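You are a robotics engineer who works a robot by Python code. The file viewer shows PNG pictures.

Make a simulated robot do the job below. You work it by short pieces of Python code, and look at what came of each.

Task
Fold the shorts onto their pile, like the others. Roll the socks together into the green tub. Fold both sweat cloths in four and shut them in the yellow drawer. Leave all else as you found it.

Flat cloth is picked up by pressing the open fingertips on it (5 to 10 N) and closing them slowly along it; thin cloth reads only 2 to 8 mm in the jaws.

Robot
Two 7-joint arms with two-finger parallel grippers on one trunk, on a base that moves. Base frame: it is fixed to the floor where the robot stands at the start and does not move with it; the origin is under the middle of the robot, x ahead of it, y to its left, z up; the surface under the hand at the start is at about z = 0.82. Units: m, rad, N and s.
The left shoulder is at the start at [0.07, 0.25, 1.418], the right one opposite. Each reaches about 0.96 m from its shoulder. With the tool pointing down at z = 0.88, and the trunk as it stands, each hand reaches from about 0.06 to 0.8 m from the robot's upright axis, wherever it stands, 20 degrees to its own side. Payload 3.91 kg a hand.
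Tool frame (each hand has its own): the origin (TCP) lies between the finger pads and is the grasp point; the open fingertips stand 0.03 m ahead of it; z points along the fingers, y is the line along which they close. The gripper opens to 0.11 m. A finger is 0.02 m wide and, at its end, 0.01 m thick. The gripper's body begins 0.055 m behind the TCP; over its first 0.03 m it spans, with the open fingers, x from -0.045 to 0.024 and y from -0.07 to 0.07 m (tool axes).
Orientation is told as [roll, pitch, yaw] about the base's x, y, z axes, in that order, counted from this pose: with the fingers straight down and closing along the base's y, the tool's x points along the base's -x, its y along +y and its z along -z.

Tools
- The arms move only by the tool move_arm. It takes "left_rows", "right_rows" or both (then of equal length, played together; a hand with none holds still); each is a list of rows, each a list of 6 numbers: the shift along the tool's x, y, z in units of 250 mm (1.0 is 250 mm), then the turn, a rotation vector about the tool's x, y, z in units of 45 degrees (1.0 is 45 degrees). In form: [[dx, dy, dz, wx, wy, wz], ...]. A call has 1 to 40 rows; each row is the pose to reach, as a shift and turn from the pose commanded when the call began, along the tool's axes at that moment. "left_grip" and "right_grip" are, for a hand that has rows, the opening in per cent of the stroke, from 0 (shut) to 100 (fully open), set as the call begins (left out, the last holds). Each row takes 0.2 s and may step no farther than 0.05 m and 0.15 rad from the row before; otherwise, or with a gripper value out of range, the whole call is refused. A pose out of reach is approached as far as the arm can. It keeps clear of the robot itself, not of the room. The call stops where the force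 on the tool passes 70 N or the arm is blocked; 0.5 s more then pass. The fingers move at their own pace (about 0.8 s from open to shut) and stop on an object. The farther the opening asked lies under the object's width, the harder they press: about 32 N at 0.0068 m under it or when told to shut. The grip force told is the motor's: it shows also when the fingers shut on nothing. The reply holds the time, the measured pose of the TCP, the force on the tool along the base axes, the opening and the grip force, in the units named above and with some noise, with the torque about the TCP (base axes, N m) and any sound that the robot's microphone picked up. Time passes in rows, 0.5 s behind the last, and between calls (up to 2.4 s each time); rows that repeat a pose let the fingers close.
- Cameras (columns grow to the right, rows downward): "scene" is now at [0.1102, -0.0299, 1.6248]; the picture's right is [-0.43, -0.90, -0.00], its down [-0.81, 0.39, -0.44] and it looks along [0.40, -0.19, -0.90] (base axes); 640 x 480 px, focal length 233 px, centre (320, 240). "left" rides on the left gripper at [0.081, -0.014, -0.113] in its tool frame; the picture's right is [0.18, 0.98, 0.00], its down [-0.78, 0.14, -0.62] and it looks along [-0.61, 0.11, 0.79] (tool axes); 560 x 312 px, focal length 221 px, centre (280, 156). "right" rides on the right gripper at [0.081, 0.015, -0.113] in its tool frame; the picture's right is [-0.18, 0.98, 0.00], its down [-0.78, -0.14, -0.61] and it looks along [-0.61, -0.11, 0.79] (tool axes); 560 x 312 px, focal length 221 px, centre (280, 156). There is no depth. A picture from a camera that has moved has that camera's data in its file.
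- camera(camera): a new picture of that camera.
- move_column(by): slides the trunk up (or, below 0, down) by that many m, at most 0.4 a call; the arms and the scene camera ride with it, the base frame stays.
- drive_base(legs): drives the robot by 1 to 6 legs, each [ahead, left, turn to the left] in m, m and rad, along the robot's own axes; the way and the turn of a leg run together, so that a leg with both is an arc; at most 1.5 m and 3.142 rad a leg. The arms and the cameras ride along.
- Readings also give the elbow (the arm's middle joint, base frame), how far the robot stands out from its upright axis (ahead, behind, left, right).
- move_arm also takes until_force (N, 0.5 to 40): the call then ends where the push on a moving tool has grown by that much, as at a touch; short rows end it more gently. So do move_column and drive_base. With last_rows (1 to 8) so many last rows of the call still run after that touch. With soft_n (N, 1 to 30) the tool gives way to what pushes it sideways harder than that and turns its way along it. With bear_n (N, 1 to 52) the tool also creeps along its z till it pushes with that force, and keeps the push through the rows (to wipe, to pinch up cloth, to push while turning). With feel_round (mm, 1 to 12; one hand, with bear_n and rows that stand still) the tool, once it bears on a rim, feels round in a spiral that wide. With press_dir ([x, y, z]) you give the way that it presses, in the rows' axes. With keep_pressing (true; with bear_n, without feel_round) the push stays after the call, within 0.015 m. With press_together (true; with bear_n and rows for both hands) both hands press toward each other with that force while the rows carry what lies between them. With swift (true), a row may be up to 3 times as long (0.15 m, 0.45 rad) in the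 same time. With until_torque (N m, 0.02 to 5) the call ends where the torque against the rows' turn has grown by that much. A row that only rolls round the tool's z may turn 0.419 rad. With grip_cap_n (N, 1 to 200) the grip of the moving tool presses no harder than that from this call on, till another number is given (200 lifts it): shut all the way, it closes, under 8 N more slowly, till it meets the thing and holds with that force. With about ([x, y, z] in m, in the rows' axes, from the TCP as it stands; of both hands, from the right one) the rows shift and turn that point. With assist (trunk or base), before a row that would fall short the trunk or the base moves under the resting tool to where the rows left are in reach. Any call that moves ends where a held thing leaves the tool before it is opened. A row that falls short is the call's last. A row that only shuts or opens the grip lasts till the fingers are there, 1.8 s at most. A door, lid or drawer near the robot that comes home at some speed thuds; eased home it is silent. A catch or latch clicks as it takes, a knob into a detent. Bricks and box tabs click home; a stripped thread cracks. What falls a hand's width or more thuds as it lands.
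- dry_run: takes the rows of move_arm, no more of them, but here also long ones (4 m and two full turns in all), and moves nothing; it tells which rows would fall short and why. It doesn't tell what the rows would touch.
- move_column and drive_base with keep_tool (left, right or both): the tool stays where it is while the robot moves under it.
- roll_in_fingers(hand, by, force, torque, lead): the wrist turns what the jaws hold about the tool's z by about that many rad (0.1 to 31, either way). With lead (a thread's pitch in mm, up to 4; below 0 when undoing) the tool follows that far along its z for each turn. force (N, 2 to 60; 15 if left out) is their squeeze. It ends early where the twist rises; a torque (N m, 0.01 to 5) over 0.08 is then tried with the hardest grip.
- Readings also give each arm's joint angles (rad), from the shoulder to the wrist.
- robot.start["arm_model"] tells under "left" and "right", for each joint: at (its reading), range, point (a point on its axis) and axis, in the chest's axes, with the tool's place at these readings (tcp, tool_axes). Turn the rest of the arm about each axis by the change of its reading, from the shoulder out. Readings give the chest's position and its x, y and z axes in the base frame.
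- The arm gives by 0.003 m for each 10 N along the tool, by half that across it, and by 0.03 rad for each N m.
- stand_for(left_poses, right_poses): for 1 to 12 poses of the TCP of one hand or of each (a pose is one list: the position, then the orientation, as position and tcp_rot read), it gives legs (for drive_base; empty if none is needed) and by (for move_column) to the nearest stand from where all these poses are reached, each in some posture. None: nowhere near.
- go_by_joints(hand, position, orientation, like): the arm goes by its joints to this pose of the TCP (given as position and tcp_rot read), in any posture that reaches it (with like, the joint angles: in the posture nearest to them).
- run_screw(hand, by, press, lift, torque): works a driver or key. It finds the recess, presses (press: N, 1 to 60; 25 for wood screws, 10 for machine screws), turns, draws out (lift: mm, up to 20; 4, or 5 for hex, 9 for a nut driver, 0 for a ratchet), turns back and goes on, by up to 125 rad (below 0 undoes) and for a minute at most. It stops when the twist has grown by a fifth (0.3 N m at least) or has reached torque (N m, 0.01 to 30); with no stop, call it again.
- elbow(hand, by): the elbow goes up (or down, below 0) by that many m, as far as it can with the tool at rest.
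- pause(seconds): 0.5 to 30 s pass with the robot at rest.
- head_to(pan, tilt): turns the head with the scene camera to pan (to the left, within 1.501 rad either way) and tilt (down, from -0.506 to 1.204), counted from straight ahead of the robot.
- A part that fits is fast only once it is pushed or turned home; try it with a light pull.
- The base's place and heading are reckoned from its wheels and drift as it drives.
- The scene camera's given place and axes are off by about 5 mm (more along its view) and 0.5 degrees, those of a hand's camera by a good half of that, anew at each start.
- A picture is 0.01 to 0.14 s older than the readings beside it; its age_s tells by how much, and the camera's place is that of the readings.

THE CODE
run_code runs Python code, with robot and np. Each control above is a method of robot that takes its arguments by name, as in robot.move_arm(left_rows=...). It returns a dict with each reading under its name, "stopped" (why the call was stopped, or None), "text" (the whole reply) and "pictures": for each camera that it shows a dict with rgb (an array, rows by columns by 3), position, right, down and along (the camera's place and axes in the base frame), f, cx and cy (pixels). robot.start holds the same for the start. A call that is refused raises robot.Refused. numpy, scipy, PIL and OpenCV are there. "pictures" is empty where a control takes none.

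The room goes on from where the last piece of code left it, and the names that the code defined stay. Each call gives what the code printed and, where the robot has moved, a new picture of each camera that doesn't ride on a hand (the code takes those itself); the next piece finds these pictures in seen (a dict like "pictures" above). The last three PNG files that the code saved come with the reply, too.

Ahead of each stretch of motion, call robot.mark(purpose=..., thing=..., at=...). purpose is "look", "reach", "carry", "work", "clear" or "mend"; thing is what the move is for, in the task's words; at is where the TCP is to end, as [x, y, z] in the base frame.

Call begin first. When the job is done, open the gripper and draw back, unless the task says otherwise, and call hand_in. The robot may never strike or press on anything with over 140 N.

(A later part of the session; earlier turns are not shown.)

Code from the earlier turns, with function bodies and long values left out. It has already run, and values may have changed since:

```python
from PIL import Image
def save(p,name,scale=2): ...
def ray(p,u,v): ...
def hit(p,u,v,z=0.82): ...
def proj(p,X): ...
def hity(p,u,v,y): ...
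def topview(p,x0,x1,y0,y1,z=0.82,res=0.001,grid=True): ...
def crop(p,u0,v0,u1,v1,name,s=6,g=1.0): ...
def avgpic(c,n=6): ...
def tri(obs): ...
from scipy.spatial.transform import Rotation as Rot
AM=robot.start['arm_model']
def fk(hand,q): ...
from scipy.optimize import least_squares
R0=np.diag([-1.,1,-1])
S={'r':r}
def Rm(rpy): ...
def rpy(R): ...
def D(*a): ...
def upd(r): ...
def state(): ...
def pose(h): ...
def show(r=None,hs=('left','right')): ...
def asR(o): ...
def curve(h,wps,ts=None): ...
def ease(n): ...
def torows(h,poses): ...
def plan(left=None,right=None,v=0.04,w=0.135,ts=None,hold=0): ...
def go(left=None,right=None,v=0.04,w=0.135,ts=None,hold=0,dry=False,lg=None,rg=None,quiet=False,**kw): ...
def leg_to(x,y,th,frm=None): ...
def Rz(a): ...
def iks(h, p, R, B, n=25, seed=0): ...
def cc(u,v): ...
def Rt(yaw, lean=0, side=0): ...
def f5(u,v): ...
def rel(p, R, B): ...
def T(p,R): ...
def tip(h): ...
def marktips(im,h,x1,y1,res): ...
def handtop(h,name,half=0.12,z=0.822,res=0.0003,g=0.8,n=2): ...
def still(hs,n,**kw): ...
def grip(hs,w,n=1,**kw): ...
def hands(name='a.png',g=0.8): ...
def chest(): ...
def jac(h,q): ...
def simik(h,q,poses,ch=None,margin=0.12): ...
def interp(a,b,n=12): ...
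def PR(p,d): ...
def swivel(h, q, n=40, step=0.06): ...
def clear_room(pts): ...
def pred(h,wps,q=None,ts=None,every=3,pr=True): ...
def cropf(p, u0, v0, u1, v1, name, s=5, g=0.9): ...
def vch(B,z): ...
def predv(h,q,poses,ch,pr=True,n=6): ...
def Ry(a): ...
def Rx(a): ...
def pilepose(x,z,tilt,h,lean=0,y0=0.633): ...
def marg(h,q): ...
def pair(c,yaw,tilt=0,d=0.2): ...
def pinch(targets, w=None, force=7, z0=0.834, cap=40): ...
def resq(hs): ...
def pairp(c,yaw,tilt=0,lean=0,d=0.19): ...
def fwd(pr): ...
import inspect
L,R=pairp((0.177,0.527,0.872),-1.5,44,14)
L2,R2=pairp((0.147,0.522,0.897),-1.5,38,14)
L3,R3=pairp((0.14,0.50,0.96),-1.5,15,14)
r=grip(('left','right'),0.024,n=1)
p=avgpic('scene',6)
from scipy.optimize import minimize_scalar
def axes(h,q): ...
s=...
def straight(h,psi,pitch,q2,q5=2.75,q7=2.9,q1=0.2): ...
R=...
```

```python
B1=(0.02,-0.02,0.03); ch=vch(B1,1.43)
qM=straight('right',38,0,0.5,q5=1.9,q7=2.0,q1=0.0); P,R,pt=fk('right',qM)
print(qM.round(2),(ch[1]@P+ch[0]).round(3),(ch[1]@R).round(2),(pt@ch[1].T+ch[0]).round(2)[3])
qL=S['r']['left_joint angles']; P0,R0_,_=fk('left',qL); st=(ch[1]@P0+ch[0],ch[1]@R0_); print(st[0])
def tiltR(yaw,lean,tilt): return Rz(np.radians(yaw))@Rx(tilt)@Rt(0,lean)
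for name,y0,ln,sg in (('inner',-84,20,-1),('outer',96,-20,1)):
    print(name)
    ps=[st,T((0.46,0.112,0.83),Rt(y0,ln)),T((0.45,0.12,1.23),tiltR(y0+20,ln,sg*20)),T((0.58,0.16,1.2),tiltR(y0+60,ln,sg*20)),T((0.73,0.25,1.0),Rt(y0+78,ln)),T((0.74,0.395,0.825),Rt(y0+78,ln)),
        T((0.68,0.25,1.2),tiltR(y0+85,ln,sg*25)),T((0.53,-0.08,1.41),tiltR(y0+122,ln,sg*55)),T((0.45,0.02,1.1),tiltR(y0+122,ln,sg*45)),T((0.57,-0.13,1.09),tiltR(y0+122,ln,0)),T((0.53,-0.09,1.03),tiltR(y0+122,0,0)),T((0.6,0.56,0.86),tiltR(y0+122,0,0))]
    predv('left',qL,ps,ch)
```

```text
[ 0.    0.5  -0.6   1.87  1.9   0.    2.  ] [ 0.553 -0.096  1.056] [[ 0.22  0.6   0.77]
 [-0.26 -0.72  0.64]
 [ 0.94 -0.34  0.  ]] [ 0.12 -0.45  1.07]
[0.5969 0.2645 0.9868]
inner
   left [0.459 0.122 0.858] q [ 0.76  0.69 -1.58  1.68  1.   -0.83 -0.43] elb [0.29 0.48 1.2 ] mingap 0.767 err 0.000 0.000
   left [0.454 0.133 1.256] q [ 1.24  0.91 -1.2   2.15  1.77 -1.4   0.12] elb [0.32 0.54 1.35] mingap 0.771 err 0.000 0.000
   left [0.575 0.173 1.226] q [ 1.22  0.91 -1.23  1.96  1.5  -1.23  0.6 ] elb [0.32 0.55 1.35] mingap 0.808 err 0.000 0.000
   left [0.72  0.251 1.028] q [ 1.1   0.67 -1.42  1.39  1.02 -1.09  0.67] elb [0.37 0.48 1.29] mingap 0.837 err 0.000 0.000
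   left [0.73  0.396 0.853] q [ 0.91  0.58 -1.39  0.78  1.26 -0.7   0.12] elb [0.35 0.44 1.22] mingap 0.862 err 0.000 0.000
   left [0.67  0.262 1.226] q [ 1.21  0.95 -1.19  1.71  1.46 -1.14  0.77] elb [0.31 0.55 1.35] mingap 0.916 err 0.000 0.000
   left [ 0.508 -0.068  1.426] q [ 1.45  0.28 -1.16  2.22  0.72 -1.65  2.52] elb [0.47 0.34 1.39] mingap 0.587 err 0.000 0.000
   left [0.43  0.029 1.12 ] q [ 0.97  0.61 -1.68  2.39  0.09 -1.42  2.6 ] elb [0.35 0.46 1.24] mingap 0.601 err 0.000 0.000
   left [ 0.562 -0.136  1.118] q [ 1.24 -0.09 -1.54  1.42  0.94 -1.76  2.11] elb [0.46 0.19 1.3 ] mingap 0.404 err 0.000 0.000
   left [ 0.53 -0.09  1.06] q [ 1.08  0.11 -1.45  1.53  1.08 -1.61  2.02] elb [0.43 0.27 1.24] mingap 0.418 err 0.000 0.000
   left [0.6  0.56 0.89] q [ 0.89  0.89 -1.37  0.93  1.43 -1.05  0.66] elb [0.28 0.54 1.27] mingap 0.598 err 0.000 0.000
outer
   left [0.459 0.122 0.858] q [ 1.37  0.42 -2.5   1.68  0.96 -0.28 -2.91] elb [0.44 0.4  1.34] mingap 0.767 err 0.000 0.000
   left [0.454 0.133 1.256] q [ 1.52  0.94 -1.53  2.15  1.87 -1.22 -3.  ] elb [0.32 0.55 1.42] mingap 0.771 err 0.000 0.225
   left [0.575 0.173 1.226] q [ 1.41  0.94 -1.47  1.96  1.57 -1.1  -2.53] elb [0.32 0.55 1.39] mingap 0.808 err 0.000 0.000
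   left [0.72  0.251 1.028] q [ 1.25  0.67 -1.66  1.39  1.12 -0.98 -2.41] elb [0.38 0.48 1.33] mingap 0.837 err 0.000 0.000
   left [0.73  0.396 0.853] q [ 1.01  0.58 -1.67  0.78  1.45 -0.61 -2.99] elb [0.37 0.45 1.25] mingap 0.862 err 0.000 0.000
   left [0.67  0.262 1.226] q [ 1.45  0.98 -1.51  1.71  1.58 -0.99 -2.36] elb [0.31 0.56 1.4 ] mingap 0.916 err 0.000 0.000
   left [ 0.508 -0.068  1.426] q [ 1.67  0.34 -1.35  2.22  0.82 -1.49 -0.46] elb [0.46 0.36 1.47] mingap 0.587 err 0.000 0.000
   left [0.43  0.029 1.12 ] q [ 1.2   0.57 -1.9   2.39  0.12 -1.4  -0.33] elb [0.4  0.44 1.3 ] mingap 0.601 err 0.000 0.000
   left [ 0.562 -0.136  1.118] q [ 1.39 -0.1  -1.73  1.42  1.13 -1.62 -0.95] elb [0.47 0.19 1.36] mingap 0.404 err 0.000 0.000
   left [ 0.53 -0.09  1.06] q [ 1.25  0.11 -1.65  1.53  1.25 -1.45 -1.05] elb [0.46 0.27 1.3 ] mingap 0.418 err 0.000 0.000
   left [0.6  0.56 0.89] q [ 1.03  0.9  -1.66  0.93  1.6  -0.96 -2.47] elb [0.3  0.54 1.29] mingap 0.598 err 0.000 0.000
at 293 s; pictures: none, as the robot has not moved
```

```python
robot.mark(purpose='reach',thing='socks',at=[0.6,0.26,0.99])
r=upd(robot.drive_base(legs=[leg_to(*B1)])); show(r)
c,Q=chest(); P,R,pt=fk('right',qM); PM=Q@P+c; RM=Q@R
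def rpy(R): return Rot.from_matrix(R@R0.T).as_euler('xyz')
print(PM, rpy(RM), np.abs(Rm(rpy(RM))-RM).max())
p=avgpic('scene',4)
Image.fromarray(topview(p,0.3,0.85,-0.1,0.55,z=0.822,res=0.0007)).save('top.png')
hands('h.png')
```

```text
t 296.0 stopped None base [0.0169, -0.0228, 0.055] chest z 1.4343 out [0.623, 0.29, 0.622, 0.311]
  left [0.5961, 0.2793, 0.9879] [  15.2   13.6 -132.9] F [0.1, 0.3, 0.2] w 0.0235 gf 0.2 elb [0.309, 0.542, 1.3214] q [1.152, 0.869, -1.724, 1.754, 0.853, -0.965, -1.255]
  right [0.4565, 0.1514, 0.9872] [-15.6 -13.5  47.3] F [-0.9, -0.1, -0.5] w 0.024 gf 0.0 elb [0.3363, -0.2076, 1.1134] q [0.621, -0.056, -1.333, 1.581, 0.236, -1.73, 0.609]
  ['stops so far: 5']
[ 0.5595 -0.0809  1.0589] [-1.5604  1.2198  2.2983] 1.437275650062464e-05
at 296 s; pictures: scene, top.png, h.png
```

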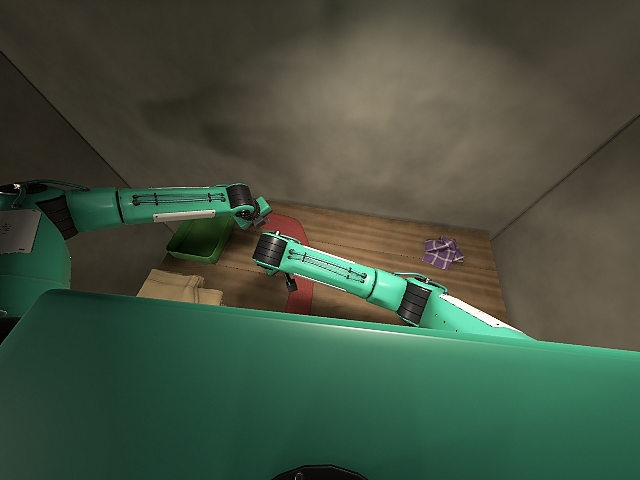

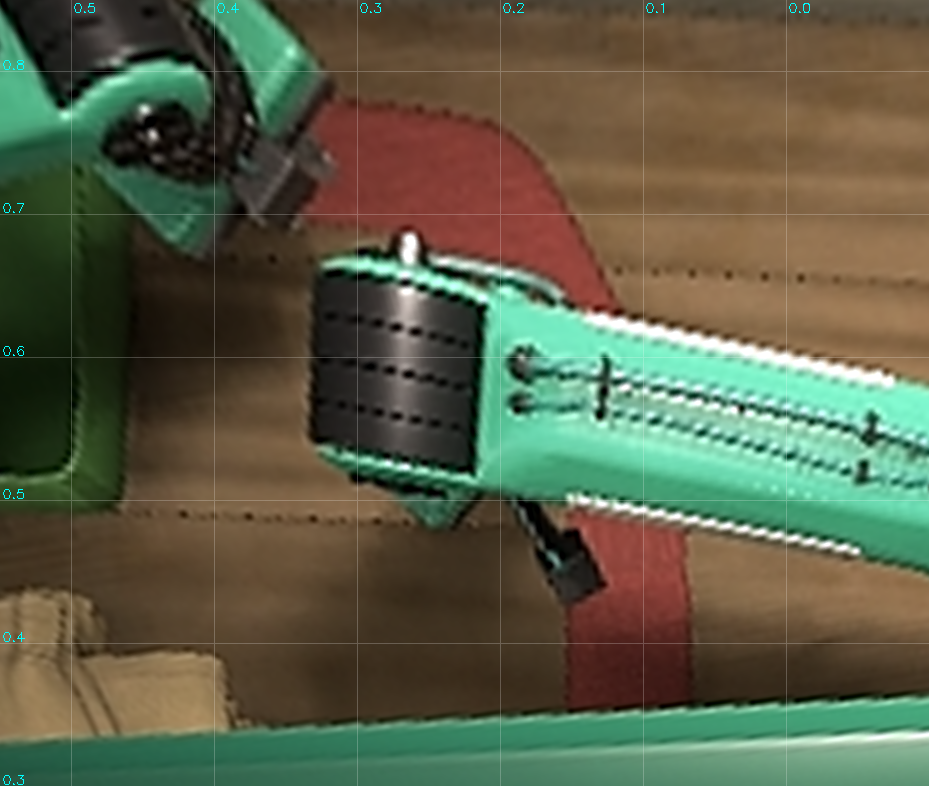

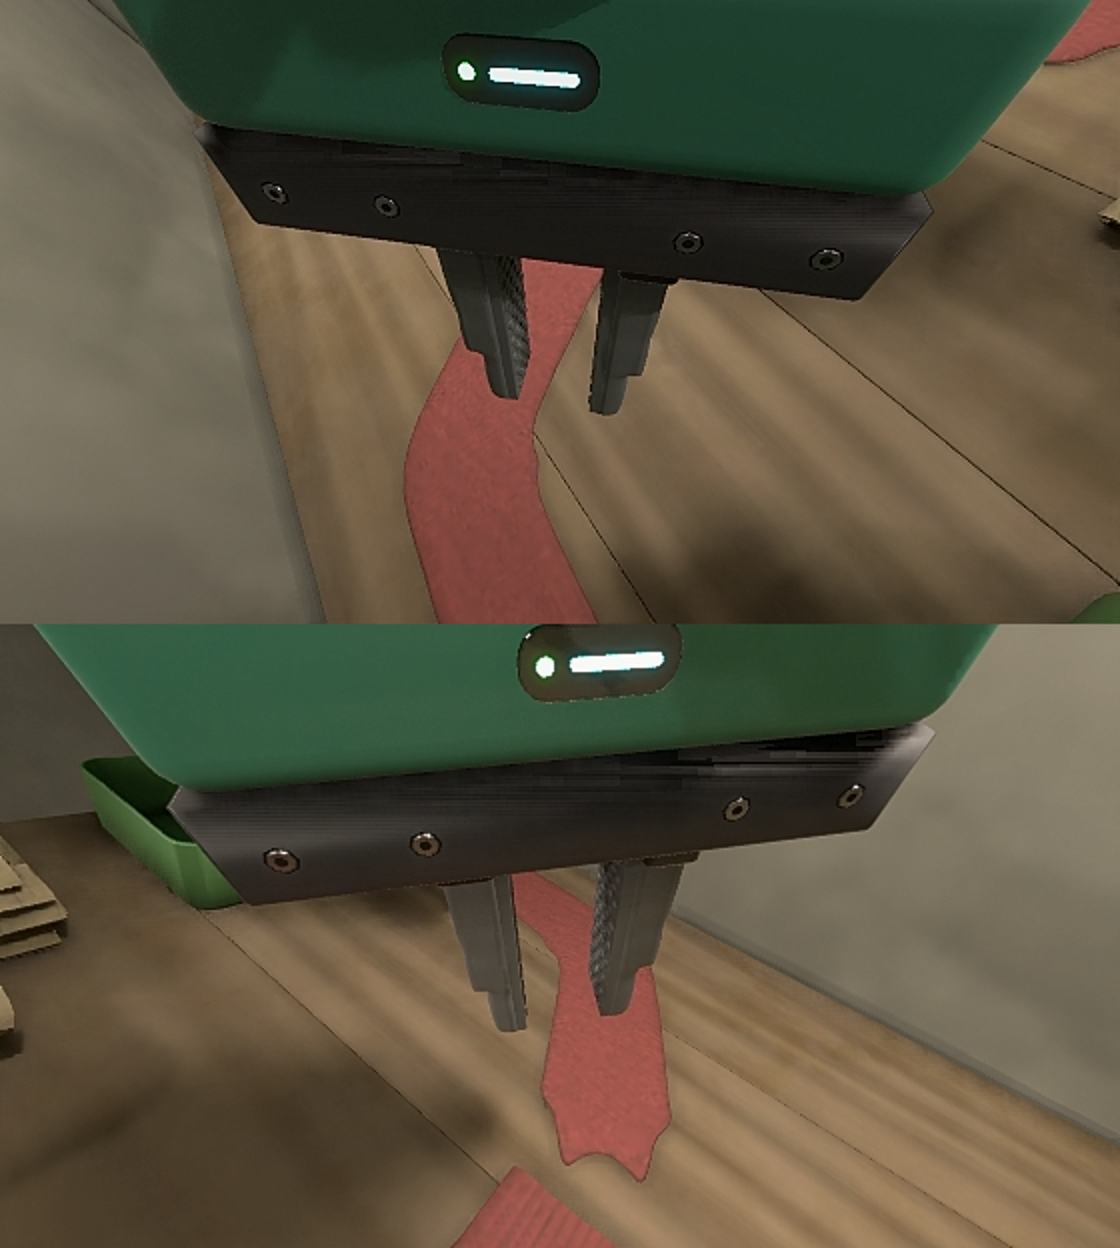

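```python
pR=avgpic('right',3); pL=avgpic('left',3)
a=topview(pR,0.4,0.8,0.0,0.35,z=0.822,res=0.0006); b=topview(pL,0.5,0.85,0.1,0.5,z=0.822,res=0.0006)
Image.fromarray(a).save('a.png')
robot.mark(purpose='reach',thing='socks',at=[float(x) for x in PM])
r=upd(robot.go_by_joints(hand='right',position=[float(x) for x in PM],orientation=[float(x) for x in rpy(RM)],like=[float(x) for x in qM])); show(r)
p=avgpic('scene',5)
Image.fromarray(topview(p,0.3,0.85,-0.1,0.55,z=0.822,res=0.0007)).save('top.png')
rows=[[0,0,0,0,0,-0.3*(i+1)/(np.pi/4)] for i in range(33)]
print(robot.dry_run(right_rows=rows)['text'])
```

```text
t 298.8 stopped None base [0.0169, -0.0227, 0.055] chest z 1.4339 out [0.623, 0.29, 0.621, 0.519]
  left [0.5956, 0.2798, 0.9881] [  15.3   13.6 -132.8] F [-0.5, 0.2, -1.3] w 0.0235 gf 0.1 elb [0.309, 0.542, 1.3214] q [1.152, 0.871, -1.724, 1.751, 0.855, -0.963, -1.258]
  right [0.5585, -0.0826, 1.0579] [-89.1  69.7 131.8] F [-0.1, -0.4, -0.3] w 0.024 gf 0.0 elb [0.1329, -0.4521, 1.0799] q [0.007, 0.513, -0.618, 1.88, 2.032, 0.019, 1.88]
  ['stops so far: 5']
Traceback (most recent call last):
  File "code97", line 10, in <module>
    print(robot.dry_run(right_rows=rows)['text'])
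          ~~~~~~~~~~~~~^^^^^^^^^^^^^^^^^
Refused: -9.16732472209317 is not a number from -8.88889 to 8.88889
at 299 s; pictures: scene, a.png, top.png
```

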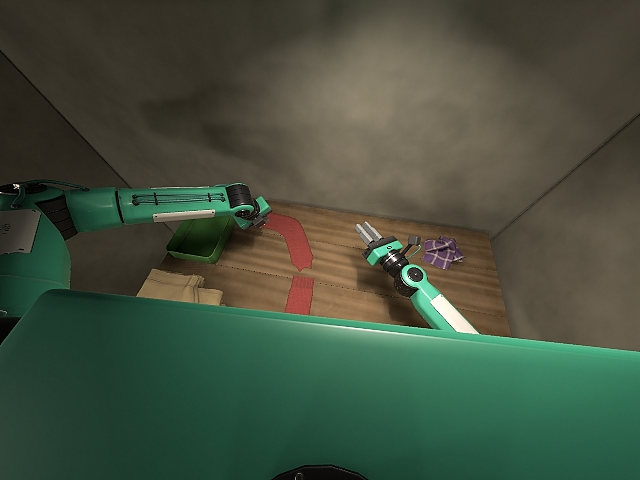

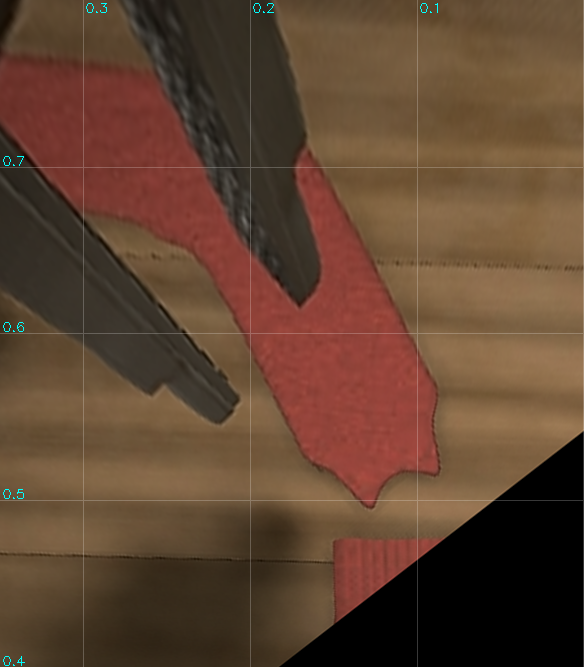

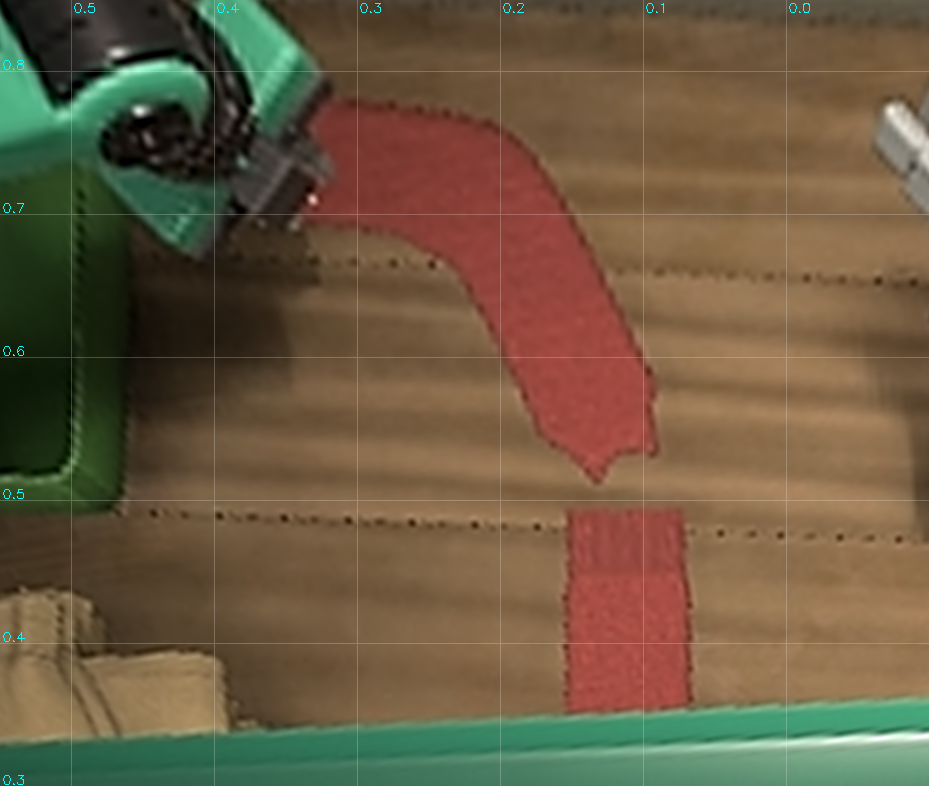

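```python
rows=[[0,0,0,0,0,-0.3*(i+1)/(np.pi/4)] for i in range(23)]
print(robot.dry_run(right_rows=rows)['text'])
robot.mark(purpose='reach',thing='near sock',at=[0.45,0.115,0.85])
go(left=[T((0.452,0.112,0.865),Rt(-89,15))],lg=0.045)
handtop('left','a.png',half=0.1)
hands('h.png')
```

```text
right hand would fall short: row 20, 21, 22, 23 (row 20: joint 3, 7 at its end (1 is at the shoulder); short by 0.003 m and 0.122 rad; another posture of the arm reaches the last pose; with assist the robot looks for a place from which the rows are in reach)
t 301.4 stopped None base [0.0169, -0.0227, 0.055] chest z 1.436 out [0.573, 0.29, 0.557, 0.518]
  left [0.4508, 0.1229, 0.8929] [ -0.1 -14.9 -88.9] F [-0.4, 0.3, -0.3] w 0.0447 gf 0.1 elb [0.2987, 0.4819, 1.2103] q [0.819, 0.679, -1.597, 1.773, 0.977, -0.993, -0.428]
  ["left joints allow a turn about the tool's z of: [3.142, -4.538]", 'stops so far: 5']
at 301 s; pictures: scene, a.png, h.png
```

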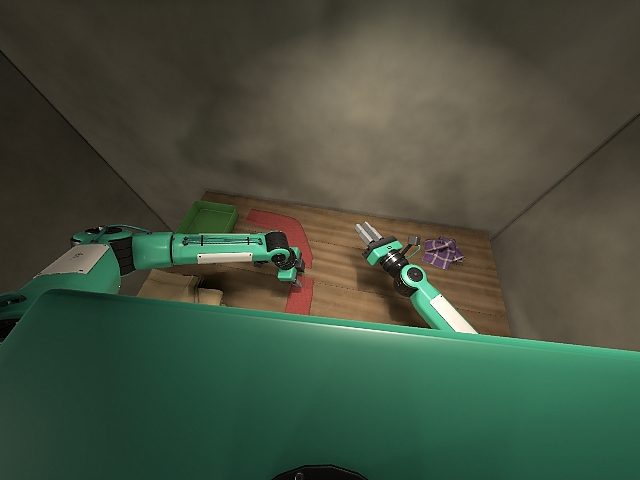

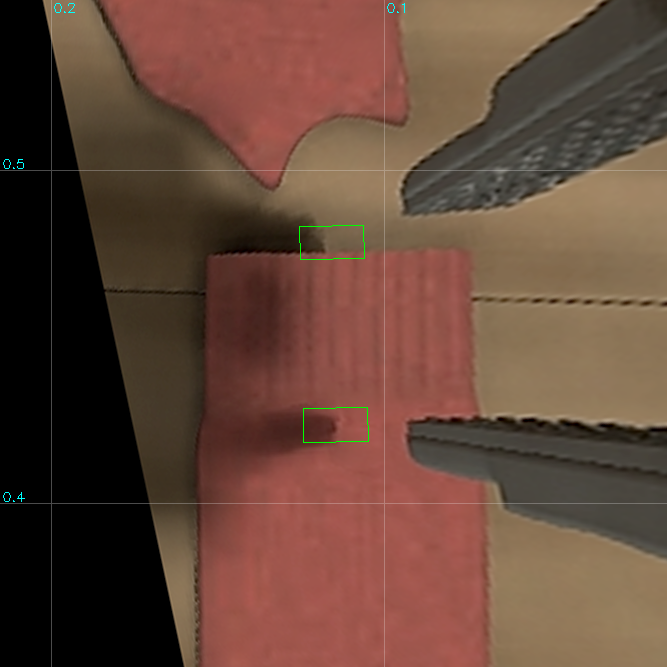

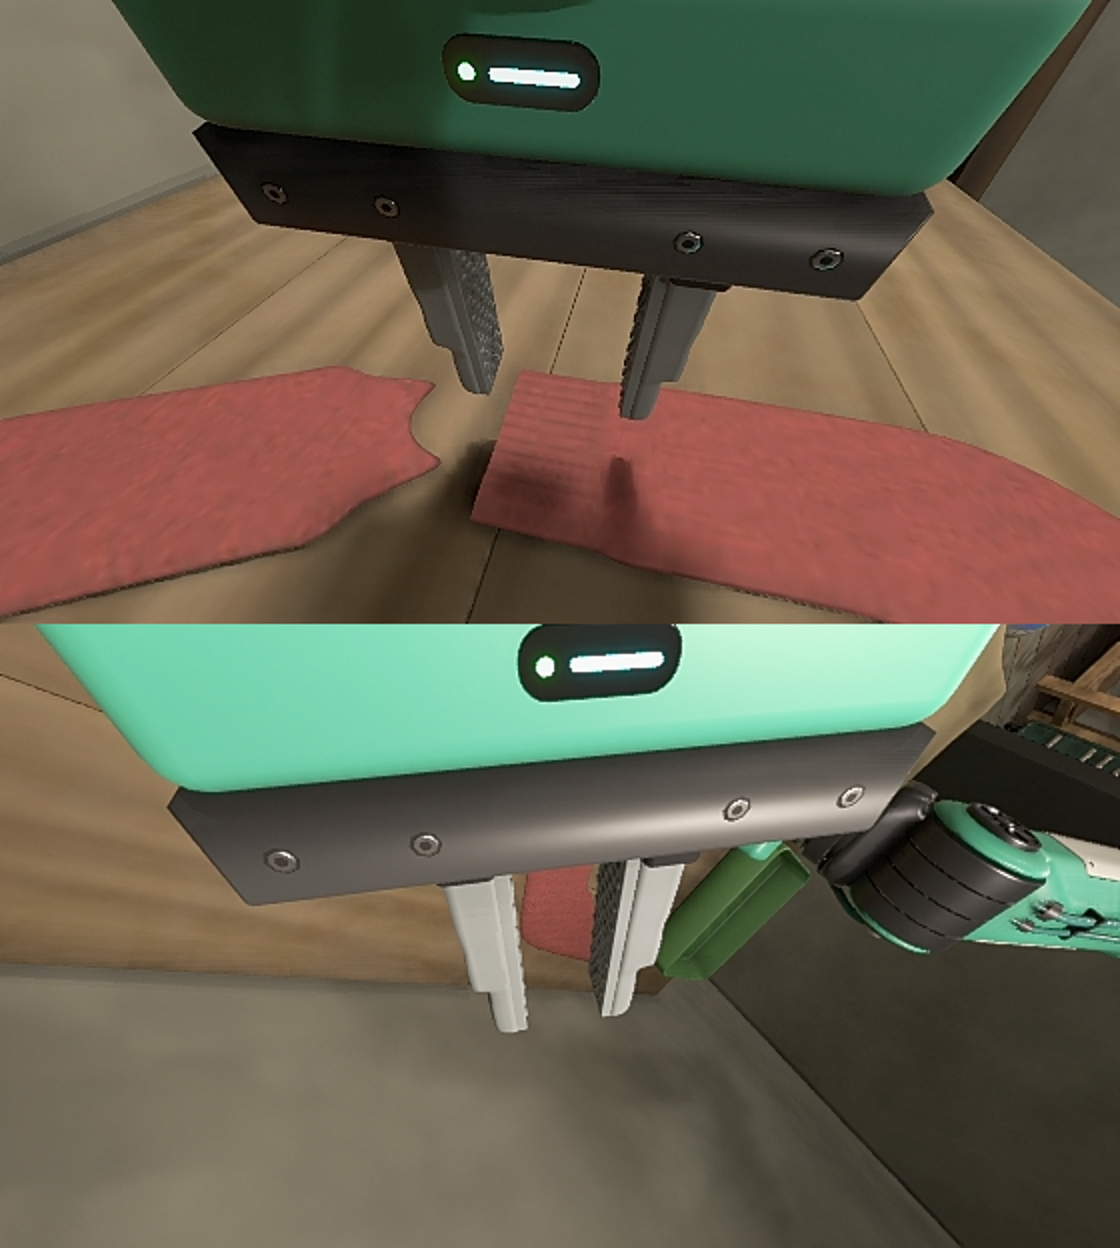

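```python
r=pinch({'left':((0.437,0.112),Rt(-89,15))},w=0.058,force=7,z0=0.831)
resq(('left',))
hands('h.png')
```

```text
pressed [(array([0.4392, 0.1081, 0.8257]), [-0.9, 1.5, 7.7])]
t 306.7 stopped None base [0.0169, -0.0227, 0.055] chest z 1.4337 out [0.572, 0.29, 0.545, 0.518]
  left [0.44, 0.1161, 0.8539] [  0. -15. -89.] F [-0.9, -0.3, 5.8] w 0.0037 gf 31.8 elb [0.291, 0.4693, 1.1947] q [0.759, 0.641, -1.613, 1.7, 0.927, -0.934, -0.435]
  ["left joints allow a turn about the tool's z of: [3.142, -4.538]", 'stops so far: 5']
at 307 s; pictures: scene, h.png
```

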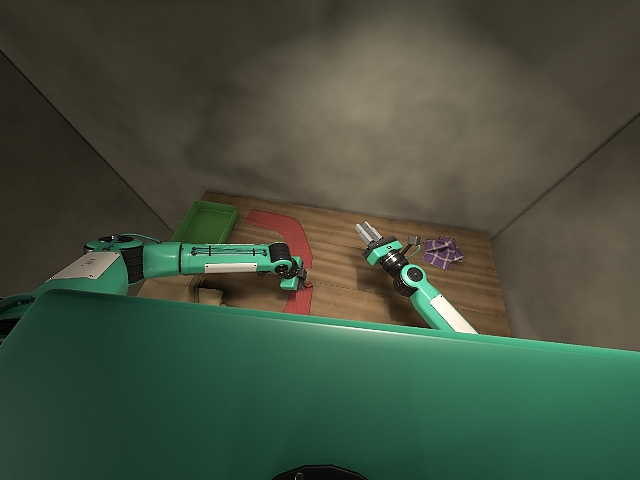

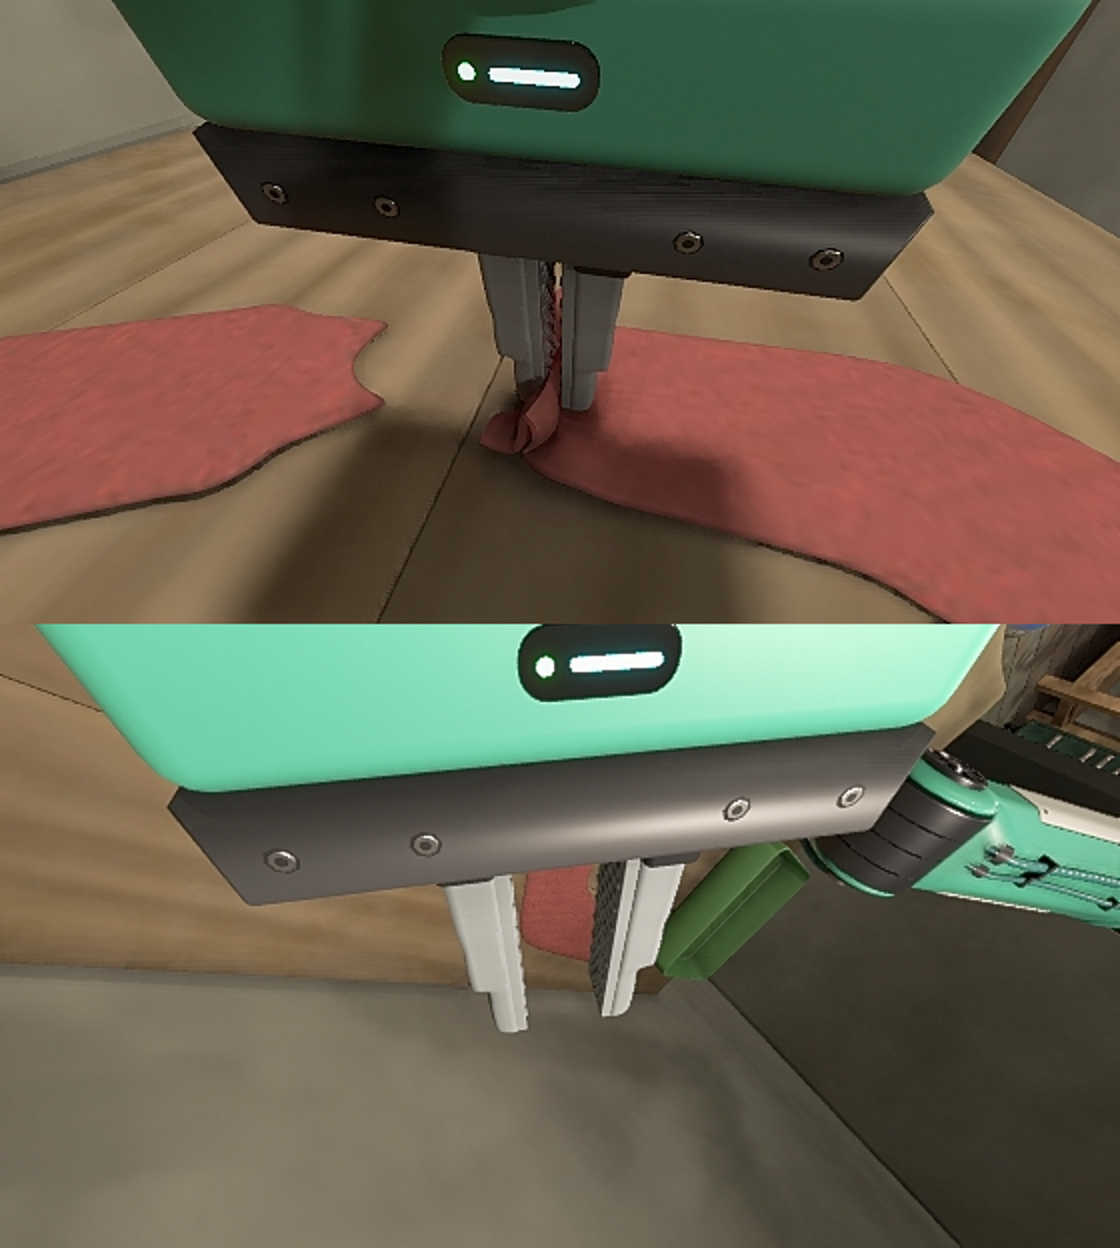

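```python
robot.mark(purpose='carry',thing='near sock',at=[0.55,0.14,1.26])
go(left=[T((0.42,0.11,0.95),Rt(-89,15)),T((0.42,0.115,1.15),tiltR(-80,15,-10)),T((0.47,0.12,1.235),tiltR(-70,15,-15)),T((0.55,0.13,1.24),tiltR(-63,15,-15))],v=0.04)
p=avgpic('scene',3); crop(p,200,150,420,330,'a.png',5)
hands('h.png')
```

```text
t 310.4 stopped None base [0.0169, -0.0227, 0.055] chest z 1.4332 out [0.616, 0.29, 0.585, 0.522]
  left [0.5489, 0.1414, 1.2649] [-15.4 -15.  -59.5] F [0.2, 0.9, -0.2] w 0.0037 gf 32.4 elb [0.3661, 0.503, 1.3586] q [1.309, 0.737, -1.201, 1.876, 1.707, -1.55, -0.01]
  ["left joints allow a turn about the tool's z of: [2.967, -2.967]", 'stops so far: 5']
at 315 s; pictures: scene, a.png, h.png
```

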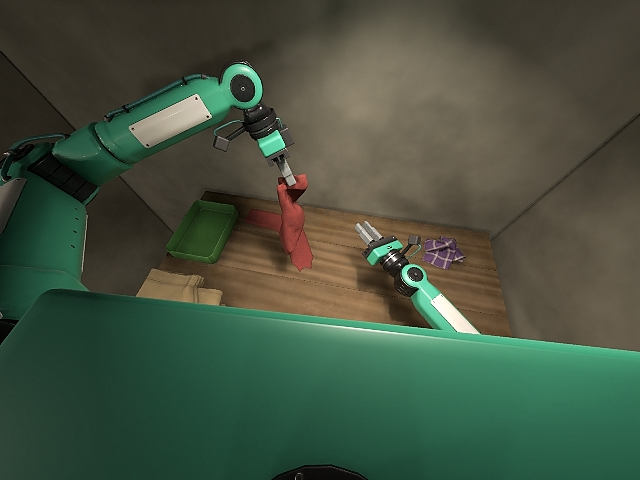

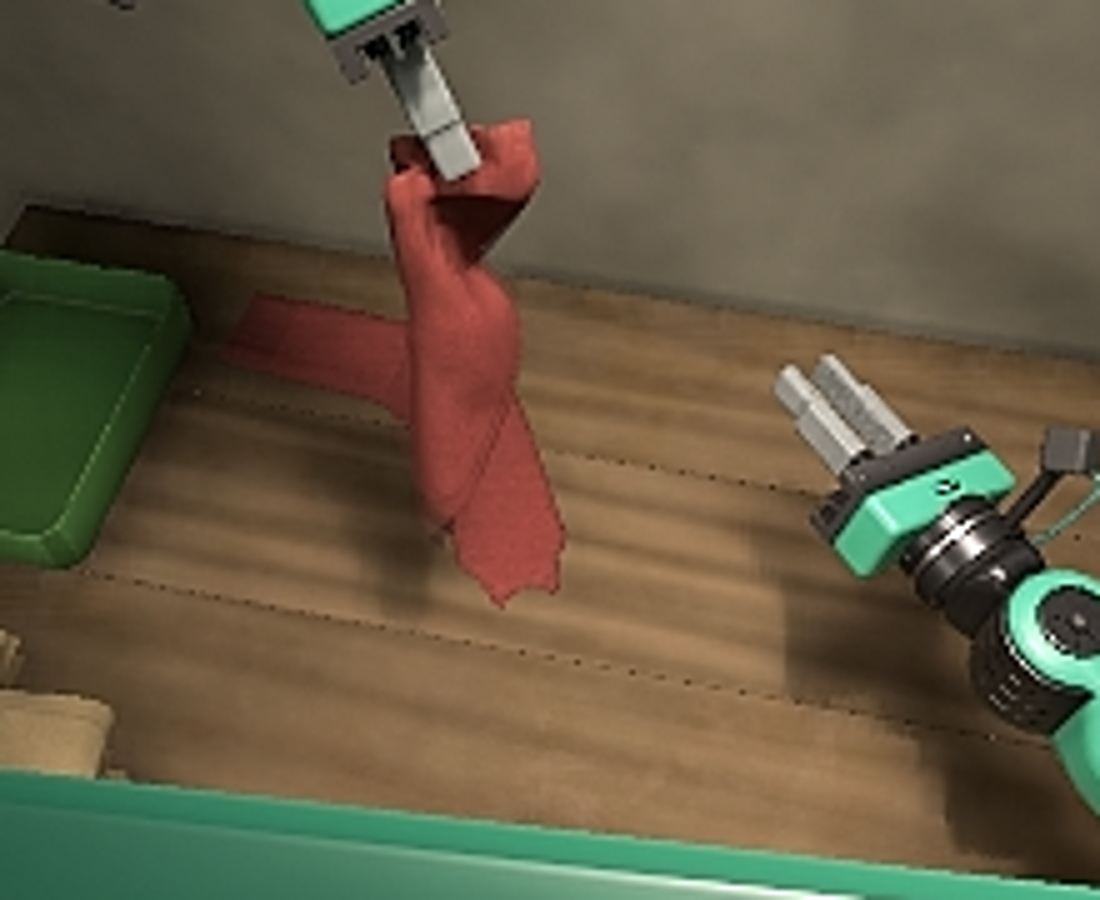

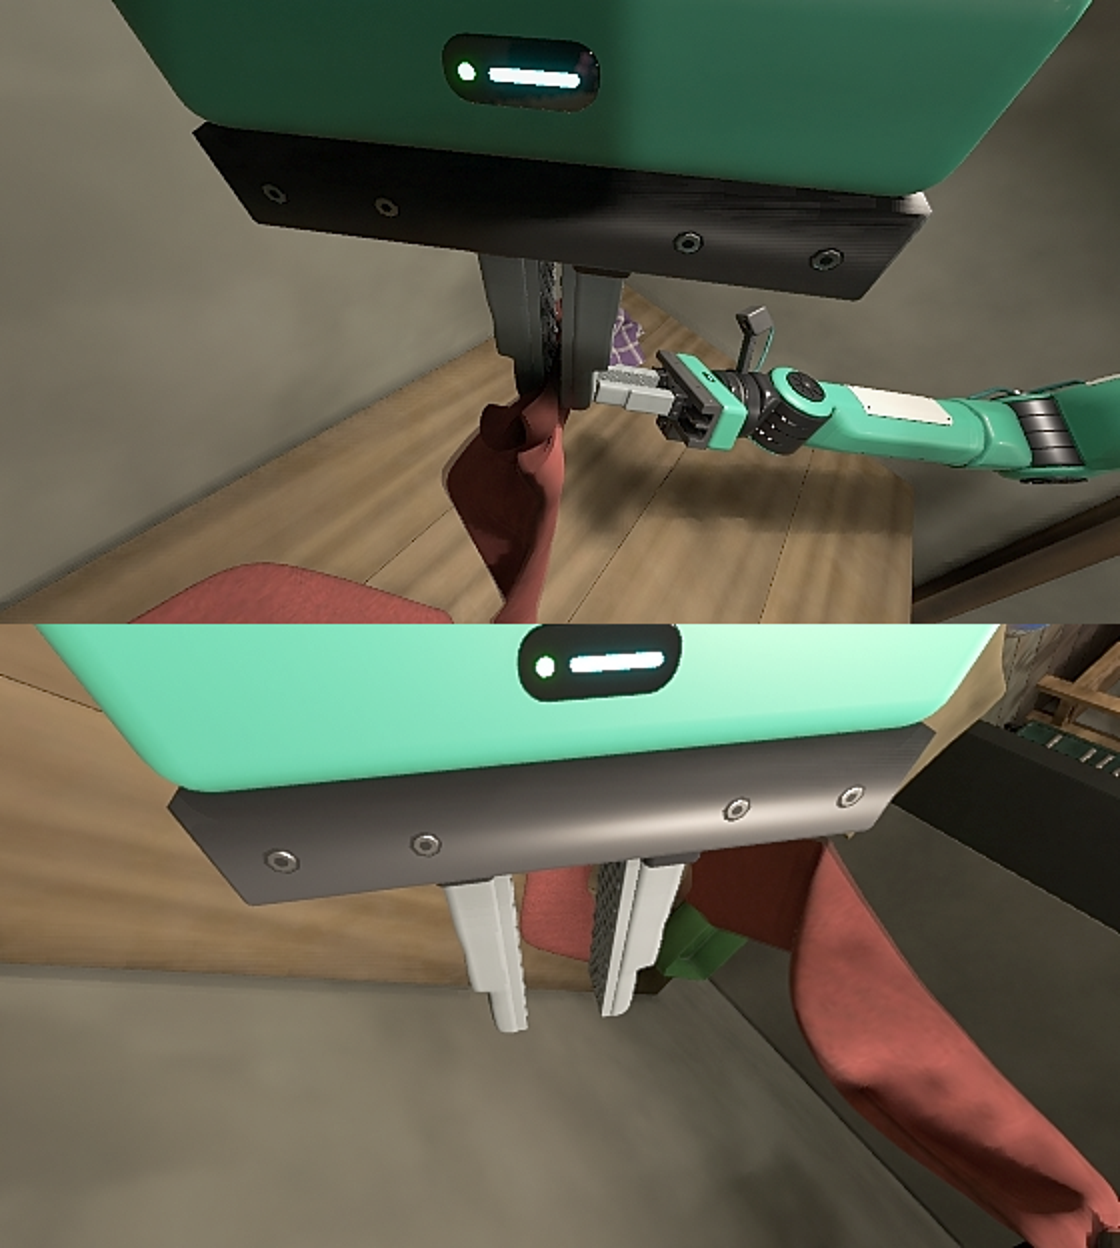

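```python
import cv2
def vview(p,target,fov=60,size=700,g=0.8):
    c=np.array(p['position']); a=np.array(target,float)-c; a/=np.linalg.norm(a)
    r_=np.cross(a,[0,0,1.]); r_/=np.linalg.norm(r_); d=np.cross(a,r_)
    f=size/2/np.tan(np.radians(fov/2)); uu,vv=np.meshgrid(np.arange(size)+0.5,np.arange(size)+0.5)
    D=a+((uu-size/2)/f)[...,None]*r_+((vv-size/2)/f)[...,None]*d
    zz=D@np.array(p['along']); u=p['cx']+p['f']*(D@np.array(p['right']))/zz; v=p['cy']+p['f']*(D@np.array(p['down']))/zz; u[zz<=0]=-10
    im=cv2.remap(p['rgb'],(u-0.5).astype(np.float32),(v-0.5).astype(np.float32),cv2.INTER_CUBIC)
    im=(255*(im/255.)**g).astype(np.uint8)
    return dict(rgb=im,position=c,right=r_,down=d,along=a,f=f,cx=size/2,cy=size/2)
ps=avgpic('scene',5); pR=avgpic('right',3); pL=avgpic('left',3)
vs=vview(ps,(0.55,0.14,1.05),35); vr=vview(pR,(0.55,0.14,1.05),90)
Image.fromarray(np.hstack([vs['rgb'],vr['rgb']])).save('a.png')
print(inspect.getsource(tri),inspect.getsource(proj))
```

```text
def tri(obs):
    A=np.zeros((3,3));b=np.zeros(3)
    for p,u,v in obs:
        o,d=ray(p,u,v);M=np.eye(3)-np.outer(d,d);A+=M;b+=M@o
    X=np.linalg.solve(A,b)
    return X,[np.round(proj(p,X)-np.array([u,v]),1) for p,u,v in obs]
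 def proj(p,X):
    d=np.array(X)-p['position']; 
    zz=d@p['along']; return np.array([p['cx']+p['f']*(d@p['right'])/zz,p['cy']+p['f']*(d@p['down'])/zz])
at 317 s; pictures: a.png
```

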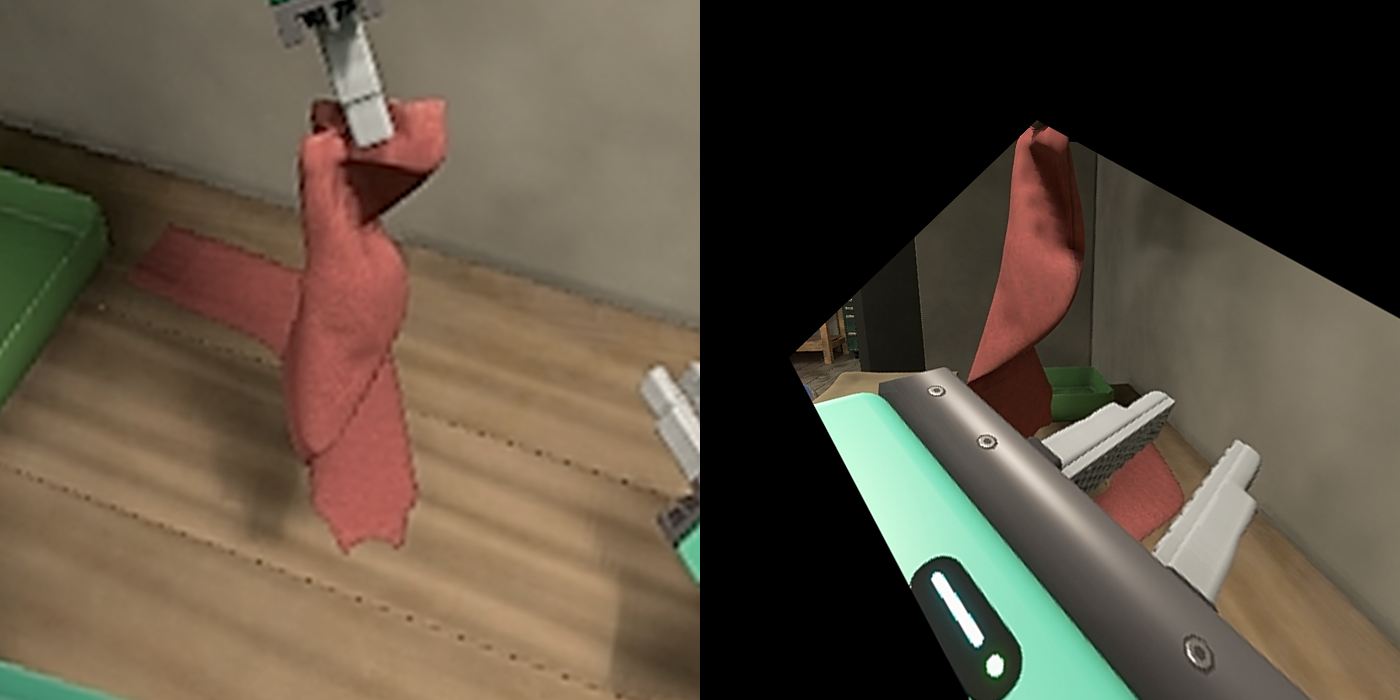

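```python
go(left=[T((0.535,0.105,1.215),tiltR(15,32,-10))],v=0.03)
robot.pause(seconds=0.8)
ps=avgpic('scene',5); pR=avgpic('right',3); pL=avgpic('left',3)
vs=vview(ps,(0.53,0.12,1.0),35); vr=vview(pR,(0.53,0.12,1.0),90)
Image.fromarray(np.hstack([vs['rgb'],vr['rgb']])).save('a.png'); hands('h.png')
```

```text
t 319.9 stopped None base [0.0169, -0.0227, 0.055] chest z 1.4345 out [0.573, 0.29, 0.539, 0.518]
  left [0.5198, 0.1046, 1.2401] [-11.2 -31.4  21.3] F [0.5, 0.2, -0.1] w 0.0037 gf 32.3 elb [0.3846, 0.4699, 1.3278] q [1.232, 0.613, -1.328, 2.274, 0.794, -1.74, 1.756]
  ["left joints allow a turn about the tool's z of: [5.411, -1.571]", 'stops so far: 5']
at 323 s; pictures: scene, a.png, h.png
```

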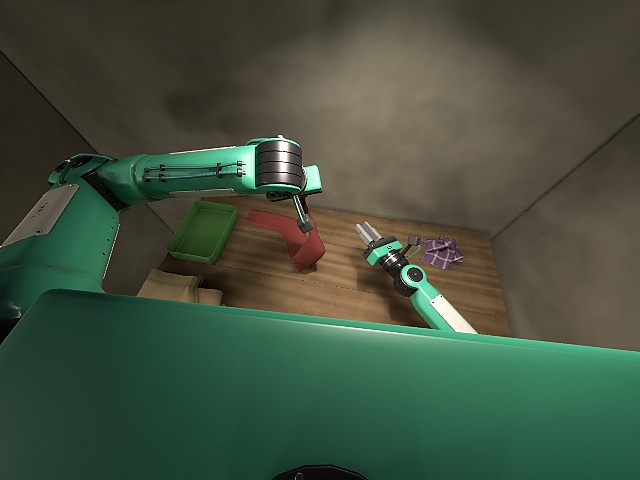

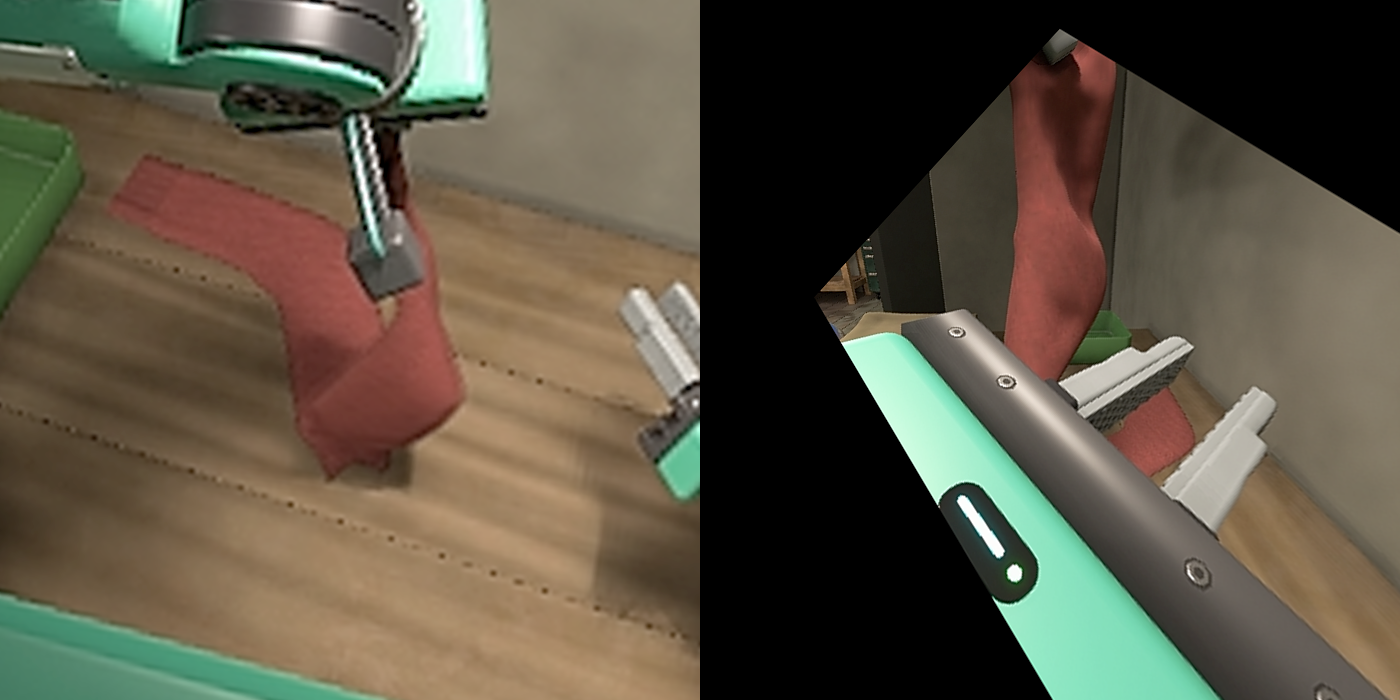

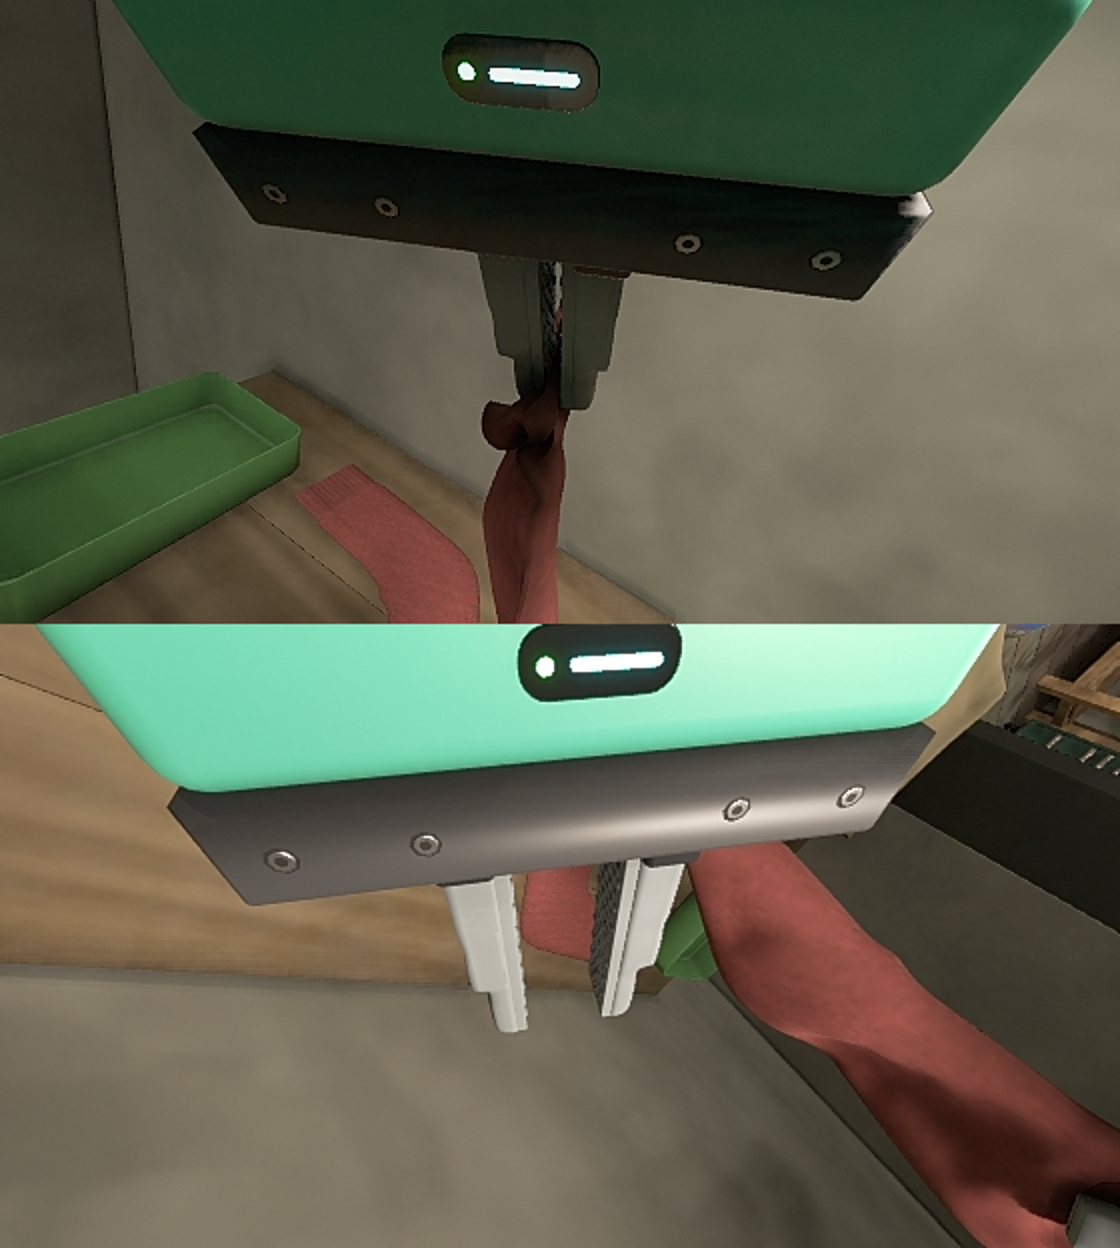

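```python
for X in [(0.51,0.132,0.822),(0.532,0.093,0.822),(0.545,0.173,0.822),(0.585,0.092,0.822)]: print(X,proj(vs,X).round())
for uv in [(330,475),(390,465),(310,405),(465,400),(430,310)]:
    print(uv,[hit(vs,*uv,z).round(3) for z in (0.85,0.9,0.95,1.0,1.05)])
v2=vview(ps,(0.5,0.11,0.9),18,g=0.7); Image.fromarray(v2['rgb']).save('a.png')
for uv in [(1005,340),(1103,280),(1060,380),(1017,235)]:
    o,d=ray(vr,uv[0]-700,uv[1]); print(uv,[(o+d*(y-o[1])/d[1]).round(3) for y in (0.06,0.1,0.14)])
```

```text
(0.51, 0.132, 0.822) [328. 481.]
(0.532, 0.093, 0.822) [382. 471.]
(0.545, 0.173, 0.822) [295. 431.]
(0.585, 0.092, 0.822) [402. 417.]
(330, 475) [array([0.503, 0.128, 0.85 ]), array([0.481, 0.12 , 0.9  ]), array([0.458, 0.111, 0.95 ]), array([0.436, 0.103, 1.   ]), array([0.414, 0.095, 1.05 ])]
(390, 465) [array([0.526, 0.085, 0.85 ]), array([0.502, 0.08 , 0.9  ]), array([0.478, 0.074, 0.95 ]), array([0.455, 0.068, 1.   ]), array([0.431, 0.063, 1.05 ])]
(310, 405) [array([0.558, 0.164, 0.85 ]), array([0.532, 0.153, 0.9  ]), array([0.506, 0.143, 0.95 ]), array([0.481, 0.132, 1.   ]), array([0.455, 0.121, 1.05 ])]
(465, 400) [array([0.602, 0.044, 0.85 ]), array([0.573, 0.041, 0.9  ]), array([0.545, 0.038, 0.95 ]), array([0.516, 0.035, 1.   ]), array([0.488, 0.032, 1.05 ])]
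(430, 310) [array([0.679, 0.096, 0.85 ]), array([0.646, 0.089, 0.9  ]), array([0.612, 0.083, 0.95 ]), array([0.579, 0.077, 1.   ]), array([0.546, 0.07 , 1.05 ])]
(1005, 340) [array([0.491, 0.06 , 1.035]), array([0.489, 0.1  , 1.02 ]), array([0.487, 0.14 , 1.004])]
(1103, 280) [array([0.563, 0.06 , 1.079]), array([0.573, 0.1  , 1.07 ]), array([0.583, 0.14 , 1.062])]
(1060, 380) [array([0.533, 0.06 , 0.999]), array([0.538, 0.1  , 0.978]), array([0.542, 0.14 , 0.956])]
(1017, 235) [array([0.502, 0.06 , 1.11 ]), array([0.502, 0.1  , 1.107]), array([0.502, 0.14 , 1.104])]
at 323 s; pictures: a.png
```

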